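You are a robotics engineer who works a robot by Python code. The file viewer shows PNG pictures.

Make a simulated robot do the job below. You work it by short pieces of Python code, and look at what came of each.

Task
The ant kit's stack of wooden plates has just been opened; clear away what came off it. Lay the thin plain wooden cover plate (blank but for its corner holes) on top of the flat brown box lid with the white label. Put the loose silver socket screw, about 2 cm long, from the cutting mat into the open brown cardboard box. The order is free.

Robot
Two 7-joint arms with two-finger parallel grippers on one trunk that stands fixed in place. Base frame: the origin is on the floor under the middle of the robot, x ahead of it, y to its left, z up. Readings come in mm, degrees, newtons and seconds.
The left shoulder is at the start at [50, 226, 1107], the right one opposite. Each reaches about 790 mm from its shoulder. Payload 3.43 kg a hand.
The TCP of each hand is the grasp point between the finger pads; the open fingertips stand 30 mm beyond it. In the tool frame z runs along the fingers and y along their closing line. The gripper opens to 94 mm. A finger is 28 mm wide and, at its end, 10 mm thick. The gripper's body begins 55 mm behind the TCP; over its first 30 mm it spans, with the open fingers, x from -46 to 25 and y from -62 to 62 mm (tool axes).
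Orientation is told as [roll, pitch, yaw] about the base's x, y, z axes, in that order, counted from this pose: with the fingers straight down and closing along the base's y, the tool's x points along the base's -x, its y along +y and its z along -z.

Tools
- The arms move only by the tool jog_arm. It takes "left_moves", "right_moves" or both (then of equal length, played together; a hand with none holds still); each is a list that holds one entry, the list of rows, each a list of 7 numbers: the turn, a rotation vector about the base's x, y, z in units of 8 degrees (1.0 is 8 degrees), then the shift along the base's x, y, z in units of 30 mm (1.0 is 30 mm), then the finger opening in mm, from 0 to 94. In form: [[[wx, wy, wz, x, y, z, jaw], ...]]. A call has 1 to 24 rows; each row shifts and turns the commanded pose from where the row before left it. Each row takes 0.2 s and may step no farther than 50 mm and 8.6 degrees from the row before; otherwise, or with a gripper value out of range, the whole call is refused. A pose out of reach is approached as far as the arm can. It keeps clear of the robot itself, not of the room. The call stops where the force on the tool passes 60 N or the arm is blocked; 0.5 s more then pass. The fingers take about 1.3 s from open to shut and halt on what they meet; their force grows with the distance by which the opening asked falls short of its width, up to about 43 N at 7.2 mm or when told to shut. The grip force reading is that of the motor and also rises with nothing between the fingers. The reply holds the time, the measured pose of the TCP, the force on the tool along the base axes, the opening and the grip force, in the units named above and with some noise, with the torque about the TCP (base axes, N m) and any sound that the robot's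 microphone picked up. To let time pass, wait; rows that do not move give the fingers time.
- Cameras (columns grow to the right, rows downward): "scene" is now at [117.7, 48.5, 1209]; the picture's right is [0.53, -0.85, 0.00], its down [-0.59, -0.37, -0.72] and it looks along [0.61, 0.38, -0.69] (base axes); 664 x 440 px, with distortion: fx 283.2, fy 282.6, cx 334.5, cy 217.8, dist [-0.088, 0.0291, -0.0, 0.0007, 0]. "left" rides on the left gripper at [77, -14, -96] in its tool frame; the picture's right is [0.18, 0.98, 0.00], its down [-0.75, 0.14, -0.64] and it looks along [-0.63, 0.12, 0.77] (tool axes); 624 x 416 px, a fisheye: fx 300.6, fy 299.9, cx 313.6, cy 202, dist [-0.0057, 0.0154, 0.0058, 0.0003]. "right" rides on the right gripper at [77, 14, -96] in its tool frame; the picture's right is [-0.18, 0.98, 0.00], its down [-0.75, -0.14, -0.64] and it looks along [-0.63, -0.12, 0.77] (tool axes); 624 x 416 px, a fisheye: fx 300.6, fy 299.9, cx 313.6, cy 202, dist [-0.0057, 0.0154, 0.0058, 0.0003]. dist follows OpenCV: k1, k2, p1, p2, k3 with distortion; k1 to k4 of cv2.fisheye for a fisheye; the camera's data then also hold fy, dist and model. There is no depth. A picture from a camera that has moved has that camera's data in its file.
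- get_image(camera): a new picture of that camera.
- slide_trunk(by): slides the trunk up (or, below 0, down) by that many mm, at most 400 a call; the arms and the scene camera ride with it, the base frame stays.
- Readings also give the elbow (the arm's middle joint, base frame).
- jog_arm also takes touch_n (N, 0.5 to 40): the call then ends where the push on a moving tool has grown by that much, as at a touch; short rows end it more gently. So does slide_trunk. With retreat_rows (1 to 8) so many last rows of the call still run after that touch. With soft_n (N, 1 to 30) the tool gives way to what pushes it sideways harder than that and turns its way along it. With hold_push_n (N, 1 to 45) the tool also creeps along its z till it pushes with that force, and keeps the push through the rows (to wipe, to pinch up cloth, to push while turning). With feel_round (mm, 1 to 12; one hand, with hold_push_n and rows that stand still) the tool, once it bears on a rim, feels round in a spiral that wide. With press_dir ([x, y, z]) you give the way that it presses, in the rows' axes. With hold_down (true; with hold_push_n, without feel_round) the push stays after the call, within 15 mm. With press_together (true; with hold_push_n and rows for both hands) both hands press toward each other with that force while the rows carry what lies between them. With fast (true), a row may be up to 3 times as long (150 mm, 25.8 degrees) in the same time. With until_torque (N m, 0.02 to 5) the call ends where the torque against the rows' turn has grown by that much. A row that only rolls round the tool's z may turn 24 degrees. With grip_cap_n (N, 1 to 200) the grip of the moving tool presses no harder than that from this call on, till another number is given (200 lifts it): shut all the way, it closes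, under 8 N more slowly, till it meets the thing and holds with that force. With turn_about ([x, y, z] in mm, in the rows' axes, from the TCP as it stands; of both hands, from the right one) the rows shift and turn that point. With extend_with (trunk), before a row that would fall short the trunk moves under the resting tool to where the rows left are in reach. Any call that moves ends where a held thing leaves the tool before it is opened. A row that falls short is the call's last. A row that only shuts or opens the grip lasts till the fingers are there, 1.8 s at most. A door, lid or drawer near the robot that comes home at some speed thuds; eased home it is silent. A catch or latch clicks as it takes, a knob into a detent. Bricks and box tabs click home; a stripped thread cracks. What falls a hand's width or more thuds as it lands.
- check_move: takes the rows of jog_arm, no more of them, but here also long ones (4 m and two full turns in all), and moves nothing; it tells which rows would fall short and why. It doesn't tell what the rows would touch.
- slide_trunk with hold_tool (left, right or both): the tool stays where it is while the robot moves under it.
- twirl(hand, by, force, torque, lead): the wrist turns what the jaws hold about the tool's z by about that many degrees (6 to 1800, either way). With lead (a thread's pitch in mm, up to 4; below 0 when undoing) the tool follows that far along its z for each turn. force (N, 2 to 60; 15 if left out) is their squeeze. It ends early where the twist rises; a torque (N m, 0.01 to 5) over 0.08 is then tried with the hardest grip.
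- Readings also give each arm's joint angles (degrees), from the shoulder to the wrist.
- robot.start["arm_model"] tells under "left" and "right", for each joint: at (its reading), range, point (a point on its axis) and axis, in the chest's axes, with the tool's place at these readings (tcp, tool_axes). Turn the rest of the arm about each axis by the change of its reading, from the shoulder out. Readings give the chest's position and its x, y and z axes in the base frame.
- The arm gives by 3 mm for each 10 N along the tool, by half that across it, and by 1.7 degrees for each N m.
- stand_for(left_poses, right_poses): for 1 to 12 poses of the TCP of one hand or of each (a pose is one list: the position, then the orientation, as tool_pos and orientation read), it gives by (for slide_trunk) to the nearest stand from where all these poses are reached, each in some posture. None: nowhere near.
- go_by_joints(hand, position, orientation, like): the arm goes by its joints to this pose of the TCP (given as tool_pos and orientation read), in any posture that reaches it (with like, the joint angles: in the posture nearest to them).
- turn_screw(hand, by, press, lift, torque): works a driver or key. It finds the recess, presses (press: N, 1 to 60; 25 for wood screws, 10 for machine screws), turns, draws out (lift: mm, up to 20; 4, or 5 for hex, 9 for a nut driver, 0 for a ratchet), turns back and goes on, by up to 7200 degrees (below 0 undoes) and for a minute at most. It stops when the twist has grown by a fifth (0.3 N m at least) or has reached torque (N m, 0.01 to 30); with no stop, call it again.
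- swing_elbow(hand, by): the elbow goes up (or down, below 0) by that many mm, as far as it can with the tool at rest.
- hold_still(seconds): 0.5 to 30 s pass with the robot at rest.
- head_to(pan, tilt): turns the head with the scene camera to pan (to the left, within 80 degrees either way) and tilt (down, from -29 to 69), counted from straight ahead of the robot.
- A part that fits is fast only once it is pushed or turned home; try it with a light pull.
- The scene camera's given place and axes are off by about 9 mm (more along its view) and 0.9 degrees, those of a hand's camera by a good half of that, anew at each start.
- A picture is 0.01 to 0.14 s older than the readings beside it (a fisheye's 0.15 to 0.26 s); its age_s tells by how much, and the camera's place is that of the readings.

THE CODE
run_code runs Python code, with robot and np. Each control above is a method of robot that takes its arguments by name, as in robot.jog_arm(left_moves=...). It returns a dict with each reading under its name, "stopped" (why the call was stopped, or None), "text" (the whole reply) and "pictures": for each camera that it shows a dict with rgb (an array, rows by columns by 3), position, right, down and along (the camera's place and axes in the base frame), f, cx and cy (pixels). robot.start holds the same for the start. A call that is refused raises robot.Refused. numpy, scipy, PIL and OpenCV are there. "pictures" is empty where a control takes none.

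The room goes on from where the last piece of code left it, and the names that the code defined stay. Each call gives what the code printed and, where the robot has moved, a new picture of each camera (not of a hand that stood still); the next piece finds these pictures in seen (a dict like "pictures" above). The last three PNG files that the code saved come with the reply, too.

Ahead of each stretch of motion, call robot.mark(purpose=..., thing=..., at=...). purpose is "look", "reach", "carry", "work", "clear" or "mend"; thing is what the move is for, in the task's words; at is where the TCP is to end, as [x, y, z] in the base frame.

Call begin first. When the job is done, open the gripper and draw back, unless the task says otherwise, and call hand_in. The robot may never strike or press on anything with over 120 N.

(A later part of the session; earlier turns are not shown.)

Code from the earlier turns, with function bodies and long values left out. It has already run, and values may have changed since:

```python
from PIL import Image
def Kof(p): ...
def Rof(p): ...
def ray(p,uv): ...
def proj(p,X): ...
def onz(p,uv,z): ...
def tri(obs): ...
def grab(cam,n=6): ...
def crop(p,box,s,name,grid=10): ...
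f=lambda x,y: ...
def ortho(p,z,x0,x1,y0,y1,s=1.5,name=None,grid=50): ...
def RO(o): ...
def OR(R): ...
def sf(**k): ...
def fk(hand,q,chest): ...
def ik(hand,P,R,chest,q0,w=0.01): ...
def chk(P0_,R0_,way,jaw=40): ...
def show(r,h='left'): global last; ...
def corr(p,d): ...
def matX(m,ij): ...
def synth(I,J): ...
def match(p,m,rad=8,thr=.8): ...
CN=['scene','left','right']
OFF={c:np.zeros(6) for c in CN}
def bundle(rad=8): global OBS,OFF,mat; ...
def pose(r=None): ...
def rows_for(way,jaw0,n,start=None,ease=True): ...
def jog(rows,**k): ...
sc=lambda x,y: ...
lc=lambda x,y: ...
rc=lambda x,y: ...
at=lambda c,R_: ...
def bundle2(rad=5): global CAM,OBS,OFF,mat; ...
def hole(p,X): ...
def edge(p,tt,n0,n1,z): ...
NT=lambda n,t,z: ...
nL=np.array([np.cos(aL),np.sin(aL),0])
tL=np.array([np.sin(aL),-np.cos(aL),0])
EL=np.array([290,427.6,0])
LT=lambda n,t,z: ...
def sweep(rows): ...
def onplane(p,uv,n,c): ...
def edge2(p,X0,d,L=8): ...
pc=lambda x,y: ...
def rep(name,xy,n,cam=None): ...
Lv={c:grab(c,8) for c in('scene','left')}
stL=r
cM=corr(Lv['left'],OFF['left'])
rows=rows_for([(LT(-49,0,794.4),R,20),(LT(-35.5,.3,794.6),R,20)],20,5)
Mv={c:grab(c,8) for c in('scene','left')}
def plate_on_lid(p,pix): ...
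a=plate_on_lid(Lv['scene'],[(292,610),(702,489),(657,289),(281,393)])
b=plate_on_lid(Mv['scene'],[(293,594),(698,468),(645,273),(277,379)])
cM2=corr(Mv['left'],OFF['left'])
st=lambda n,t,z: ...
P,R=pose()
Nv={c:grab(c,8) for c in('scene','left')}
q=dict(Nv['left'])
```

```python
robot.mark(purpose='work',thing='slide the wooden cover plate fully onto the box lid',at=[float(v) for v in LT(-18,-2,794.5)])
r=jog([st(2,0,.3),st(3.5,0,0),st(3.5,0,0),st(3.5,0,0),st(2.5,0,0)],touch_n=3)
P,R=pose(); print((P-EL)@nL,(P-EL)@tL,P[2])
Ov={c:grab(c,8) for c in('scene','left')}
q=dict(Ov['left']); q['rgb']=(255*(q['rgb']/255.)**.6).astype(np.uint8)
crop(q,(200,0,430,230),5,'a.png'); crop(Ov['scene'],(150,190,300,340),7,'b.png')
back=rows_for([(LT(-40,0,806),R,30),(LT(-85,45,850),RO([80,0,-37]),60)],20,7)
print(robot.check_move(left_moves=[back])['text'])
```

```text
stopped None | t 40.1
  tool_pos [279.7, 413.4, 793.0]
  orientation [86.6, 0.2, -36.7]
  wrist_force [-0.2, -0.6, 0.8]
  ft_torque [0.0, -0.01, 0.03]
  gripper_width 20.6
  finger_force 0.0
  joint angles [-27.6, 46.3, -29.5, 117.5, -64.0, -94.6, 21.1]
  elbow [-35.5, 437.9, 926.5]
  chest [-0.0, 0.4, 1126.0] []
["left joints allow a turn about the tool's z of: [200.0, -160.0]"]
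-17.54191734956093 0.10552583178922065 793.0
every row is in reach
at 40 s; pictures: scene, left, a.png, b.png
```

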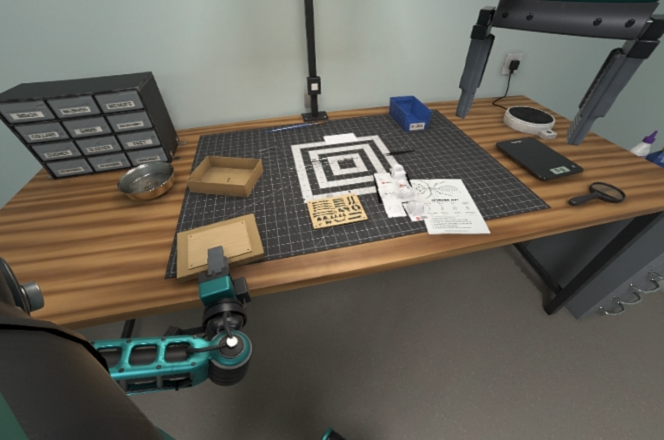

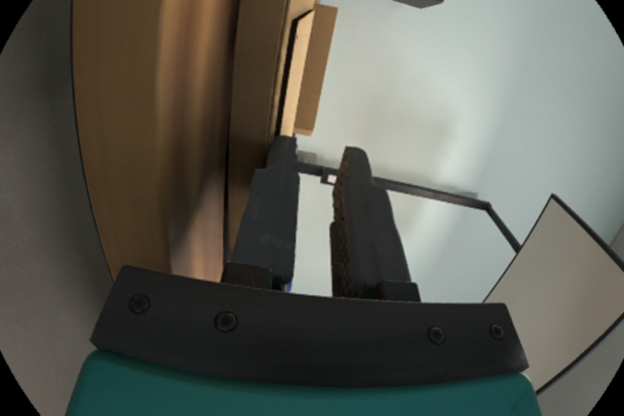

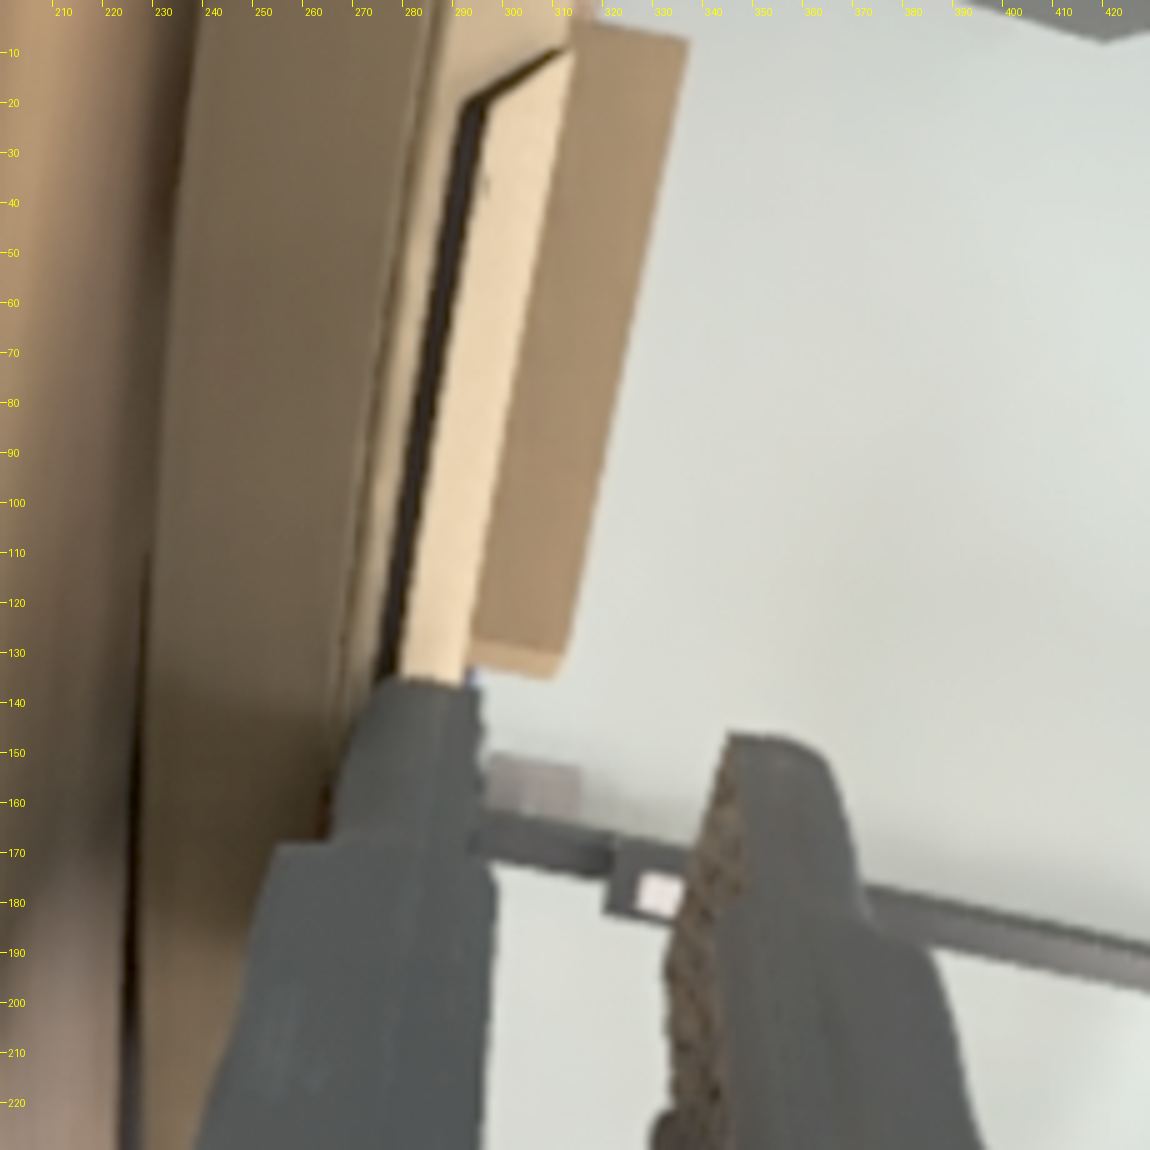

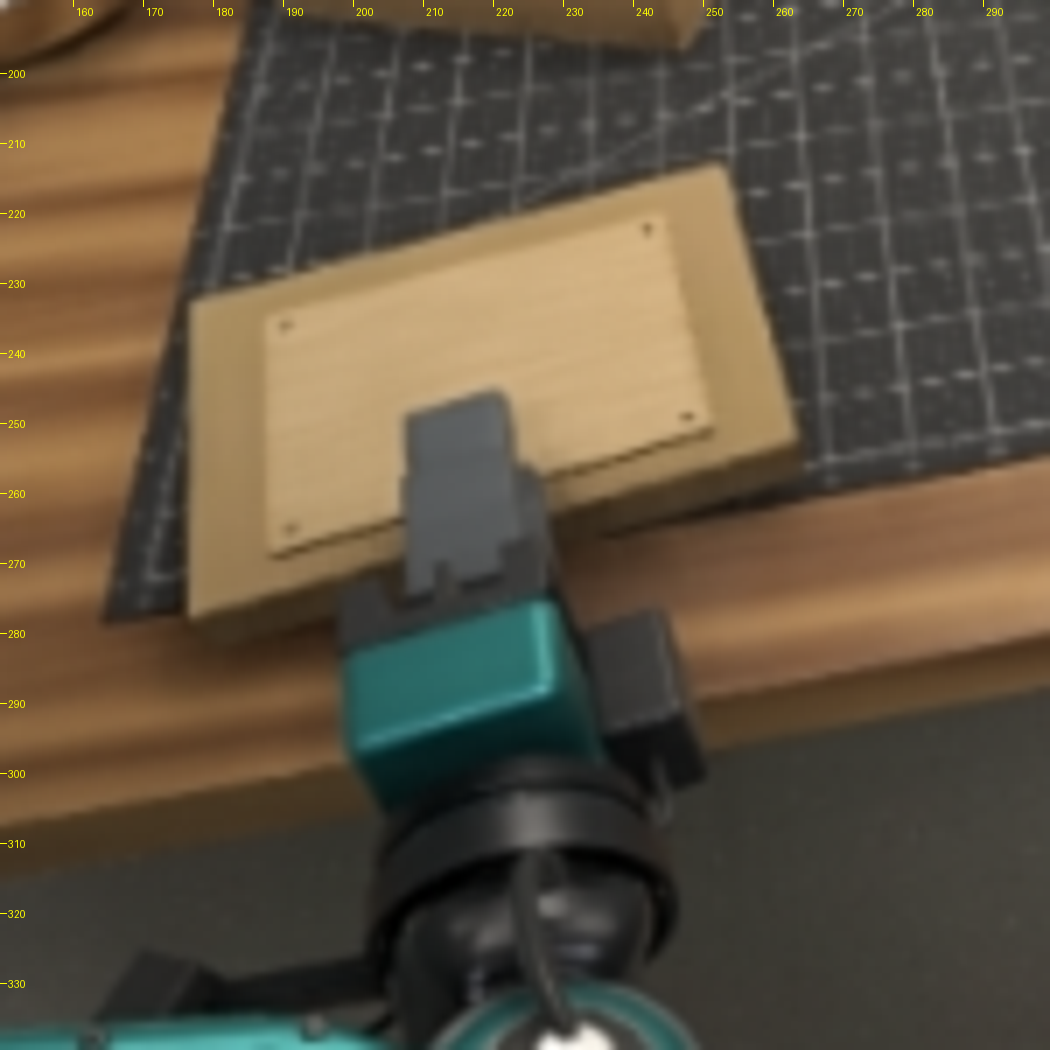

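```python
end=LT(-90,45,875)
back=rows_for([(LT(-40,0,810),R,20),(end,RO([80,0,-38]),80)],20,8)
t=robot.check_move(left_moves=[back])['text']; print(t)
if 'every row' in t:
    robot.mark(purpose='clear',thing='thin plain wooden cover plate',at=[float(v) for v in end])
    r=jog(back)
Z={c:grab(c,8) for c in CN}
crop(Z['scene'],(140,90,520,310),4,'a.png',0); crop(Z['right'],(480,0,624,150),7,'b.png',0)
i1=ortho(CAM[(0,'scene')],755,150,1000,0,850,.95); i2=ortho(corr(Z['scene'],OFF['scene']),755,150,1000,0,850,.95)
M=Image.new('RGB',(2*i1.width,i1.height)); M.paste(i1,(0,0)); M.paste(i2,(i1.width,0)); M.save('c.png')
```

```text
every row is in reach
stopped None | t 42.1
  tool_pos [271.6, 328.7, 876.3]
  orientation [79.8, -0.2, -37.6]
  wrist_force [0.1, 0.6, -0.3]
  ft_torque [0.05, -0.01, 0.02]
  gripper_width 79.9
  finger_force 0.1
  joint angles [-27.3, 33.6, -31.0, 138.9, -70.0, -98.4, -6.1]
  elbow [-51.4, 386.6, 890.4]
  chest [-0.0, 0.4, 1126.3] []
["left joints allow a turn about the tool's z of: [170.0, -180.0]"]
at 42 s; pictures: scene, left, a.png, b.png, c.png
```

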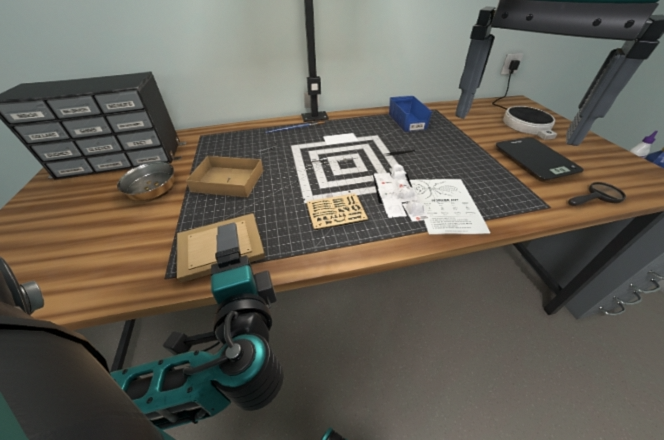

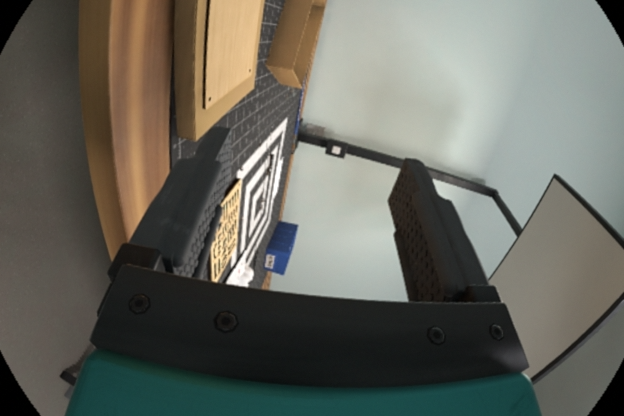

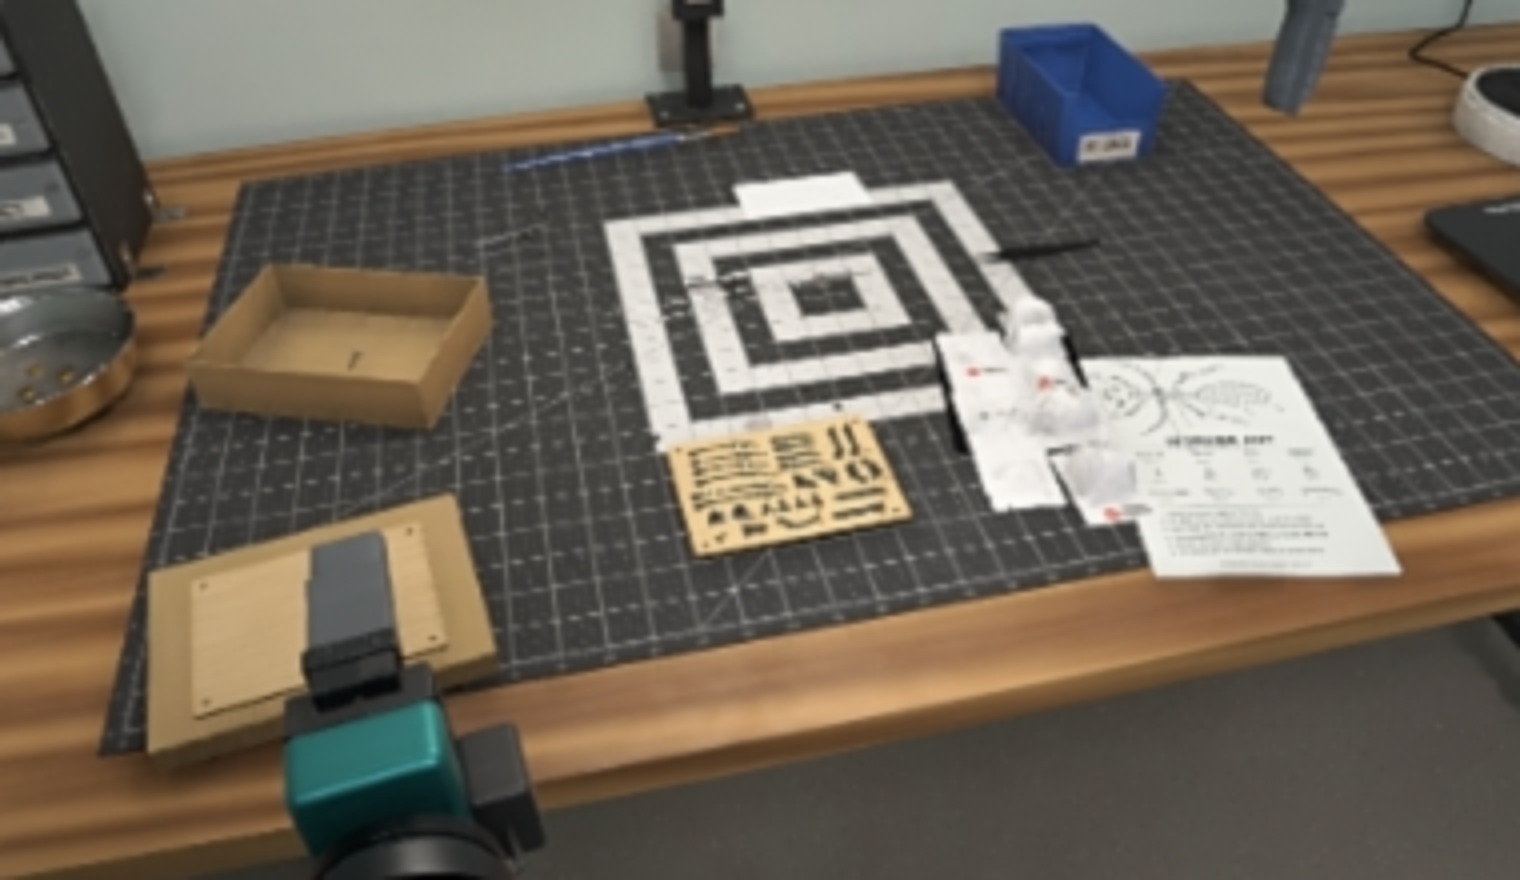

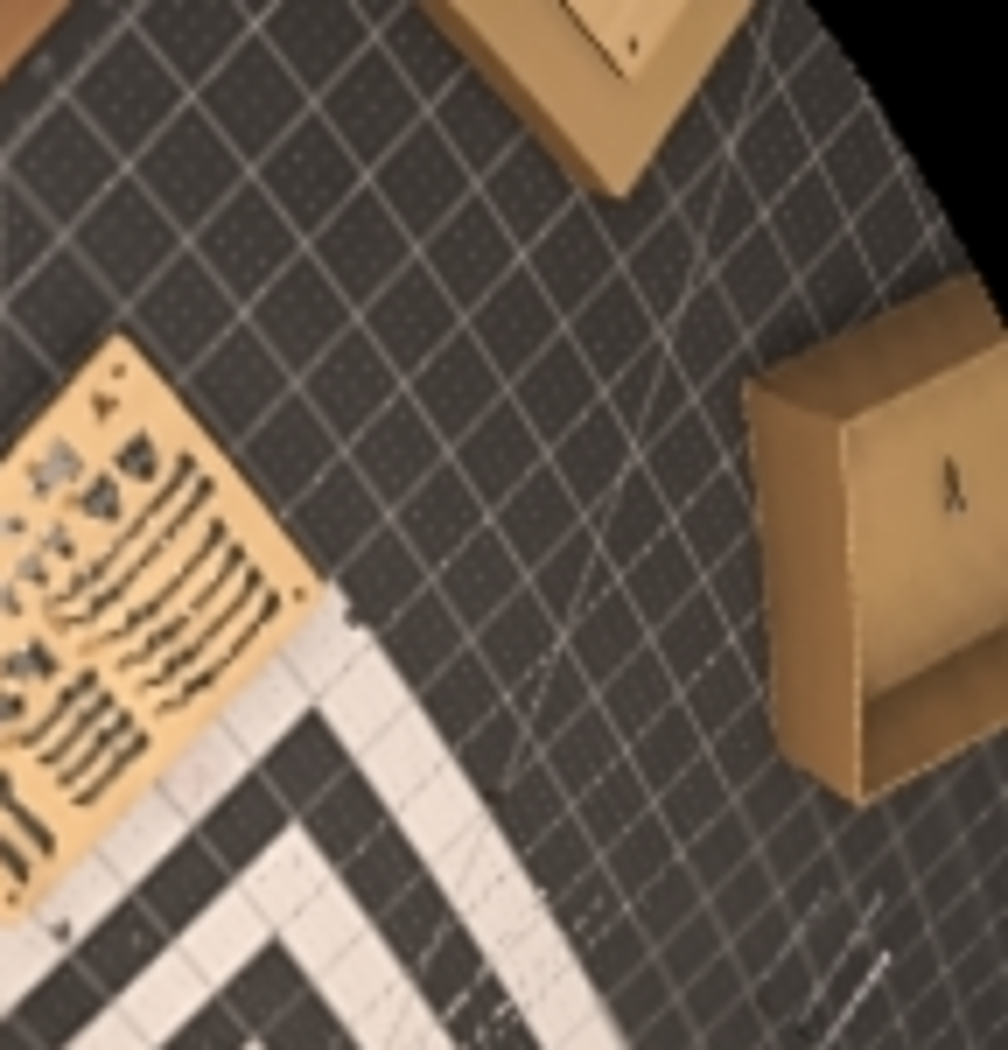

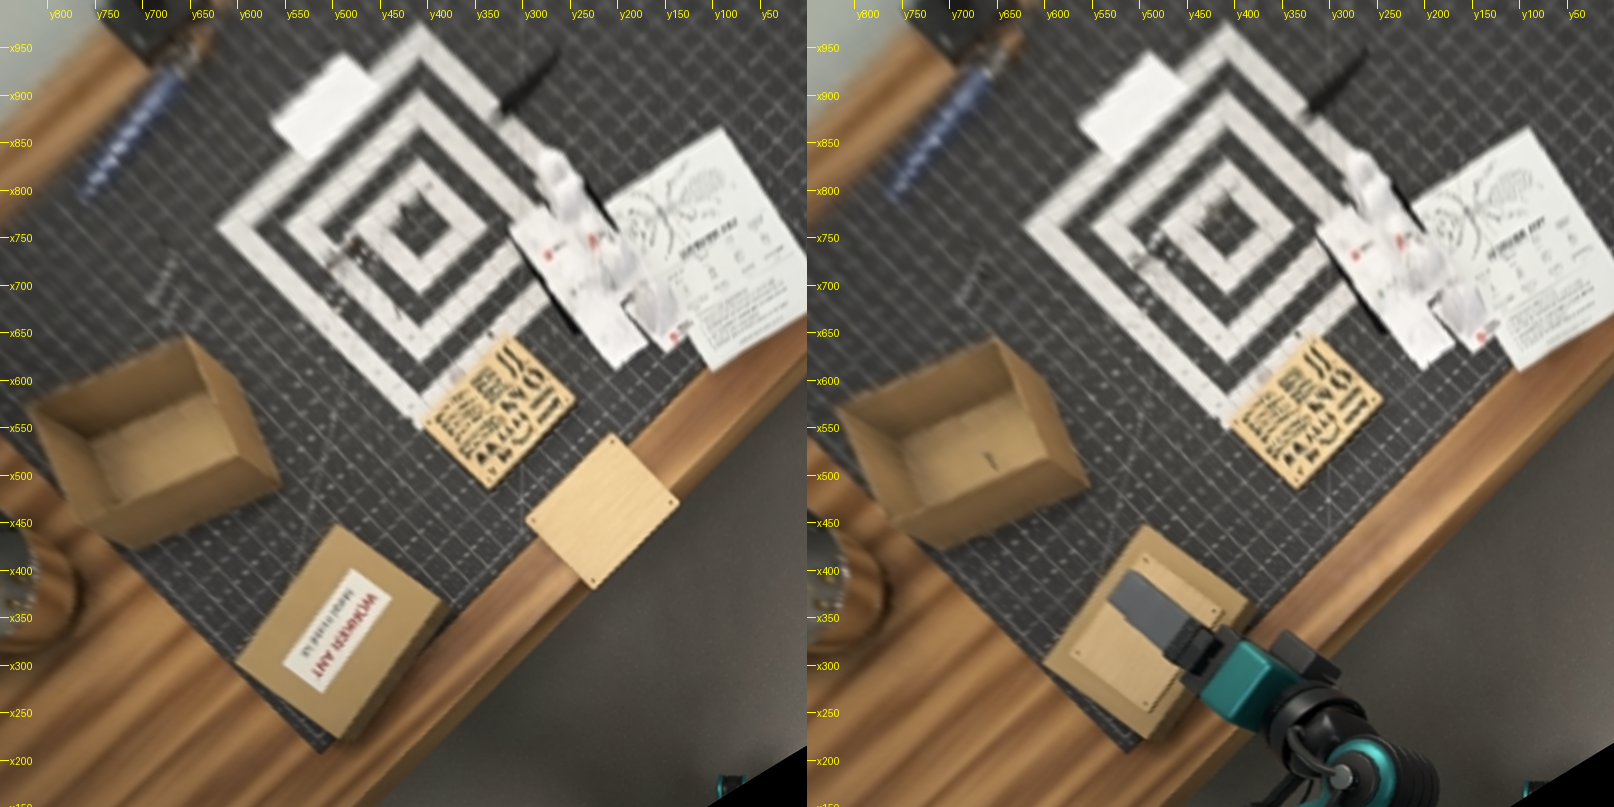

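Request:
hand_in()

```text
Handed in.
```

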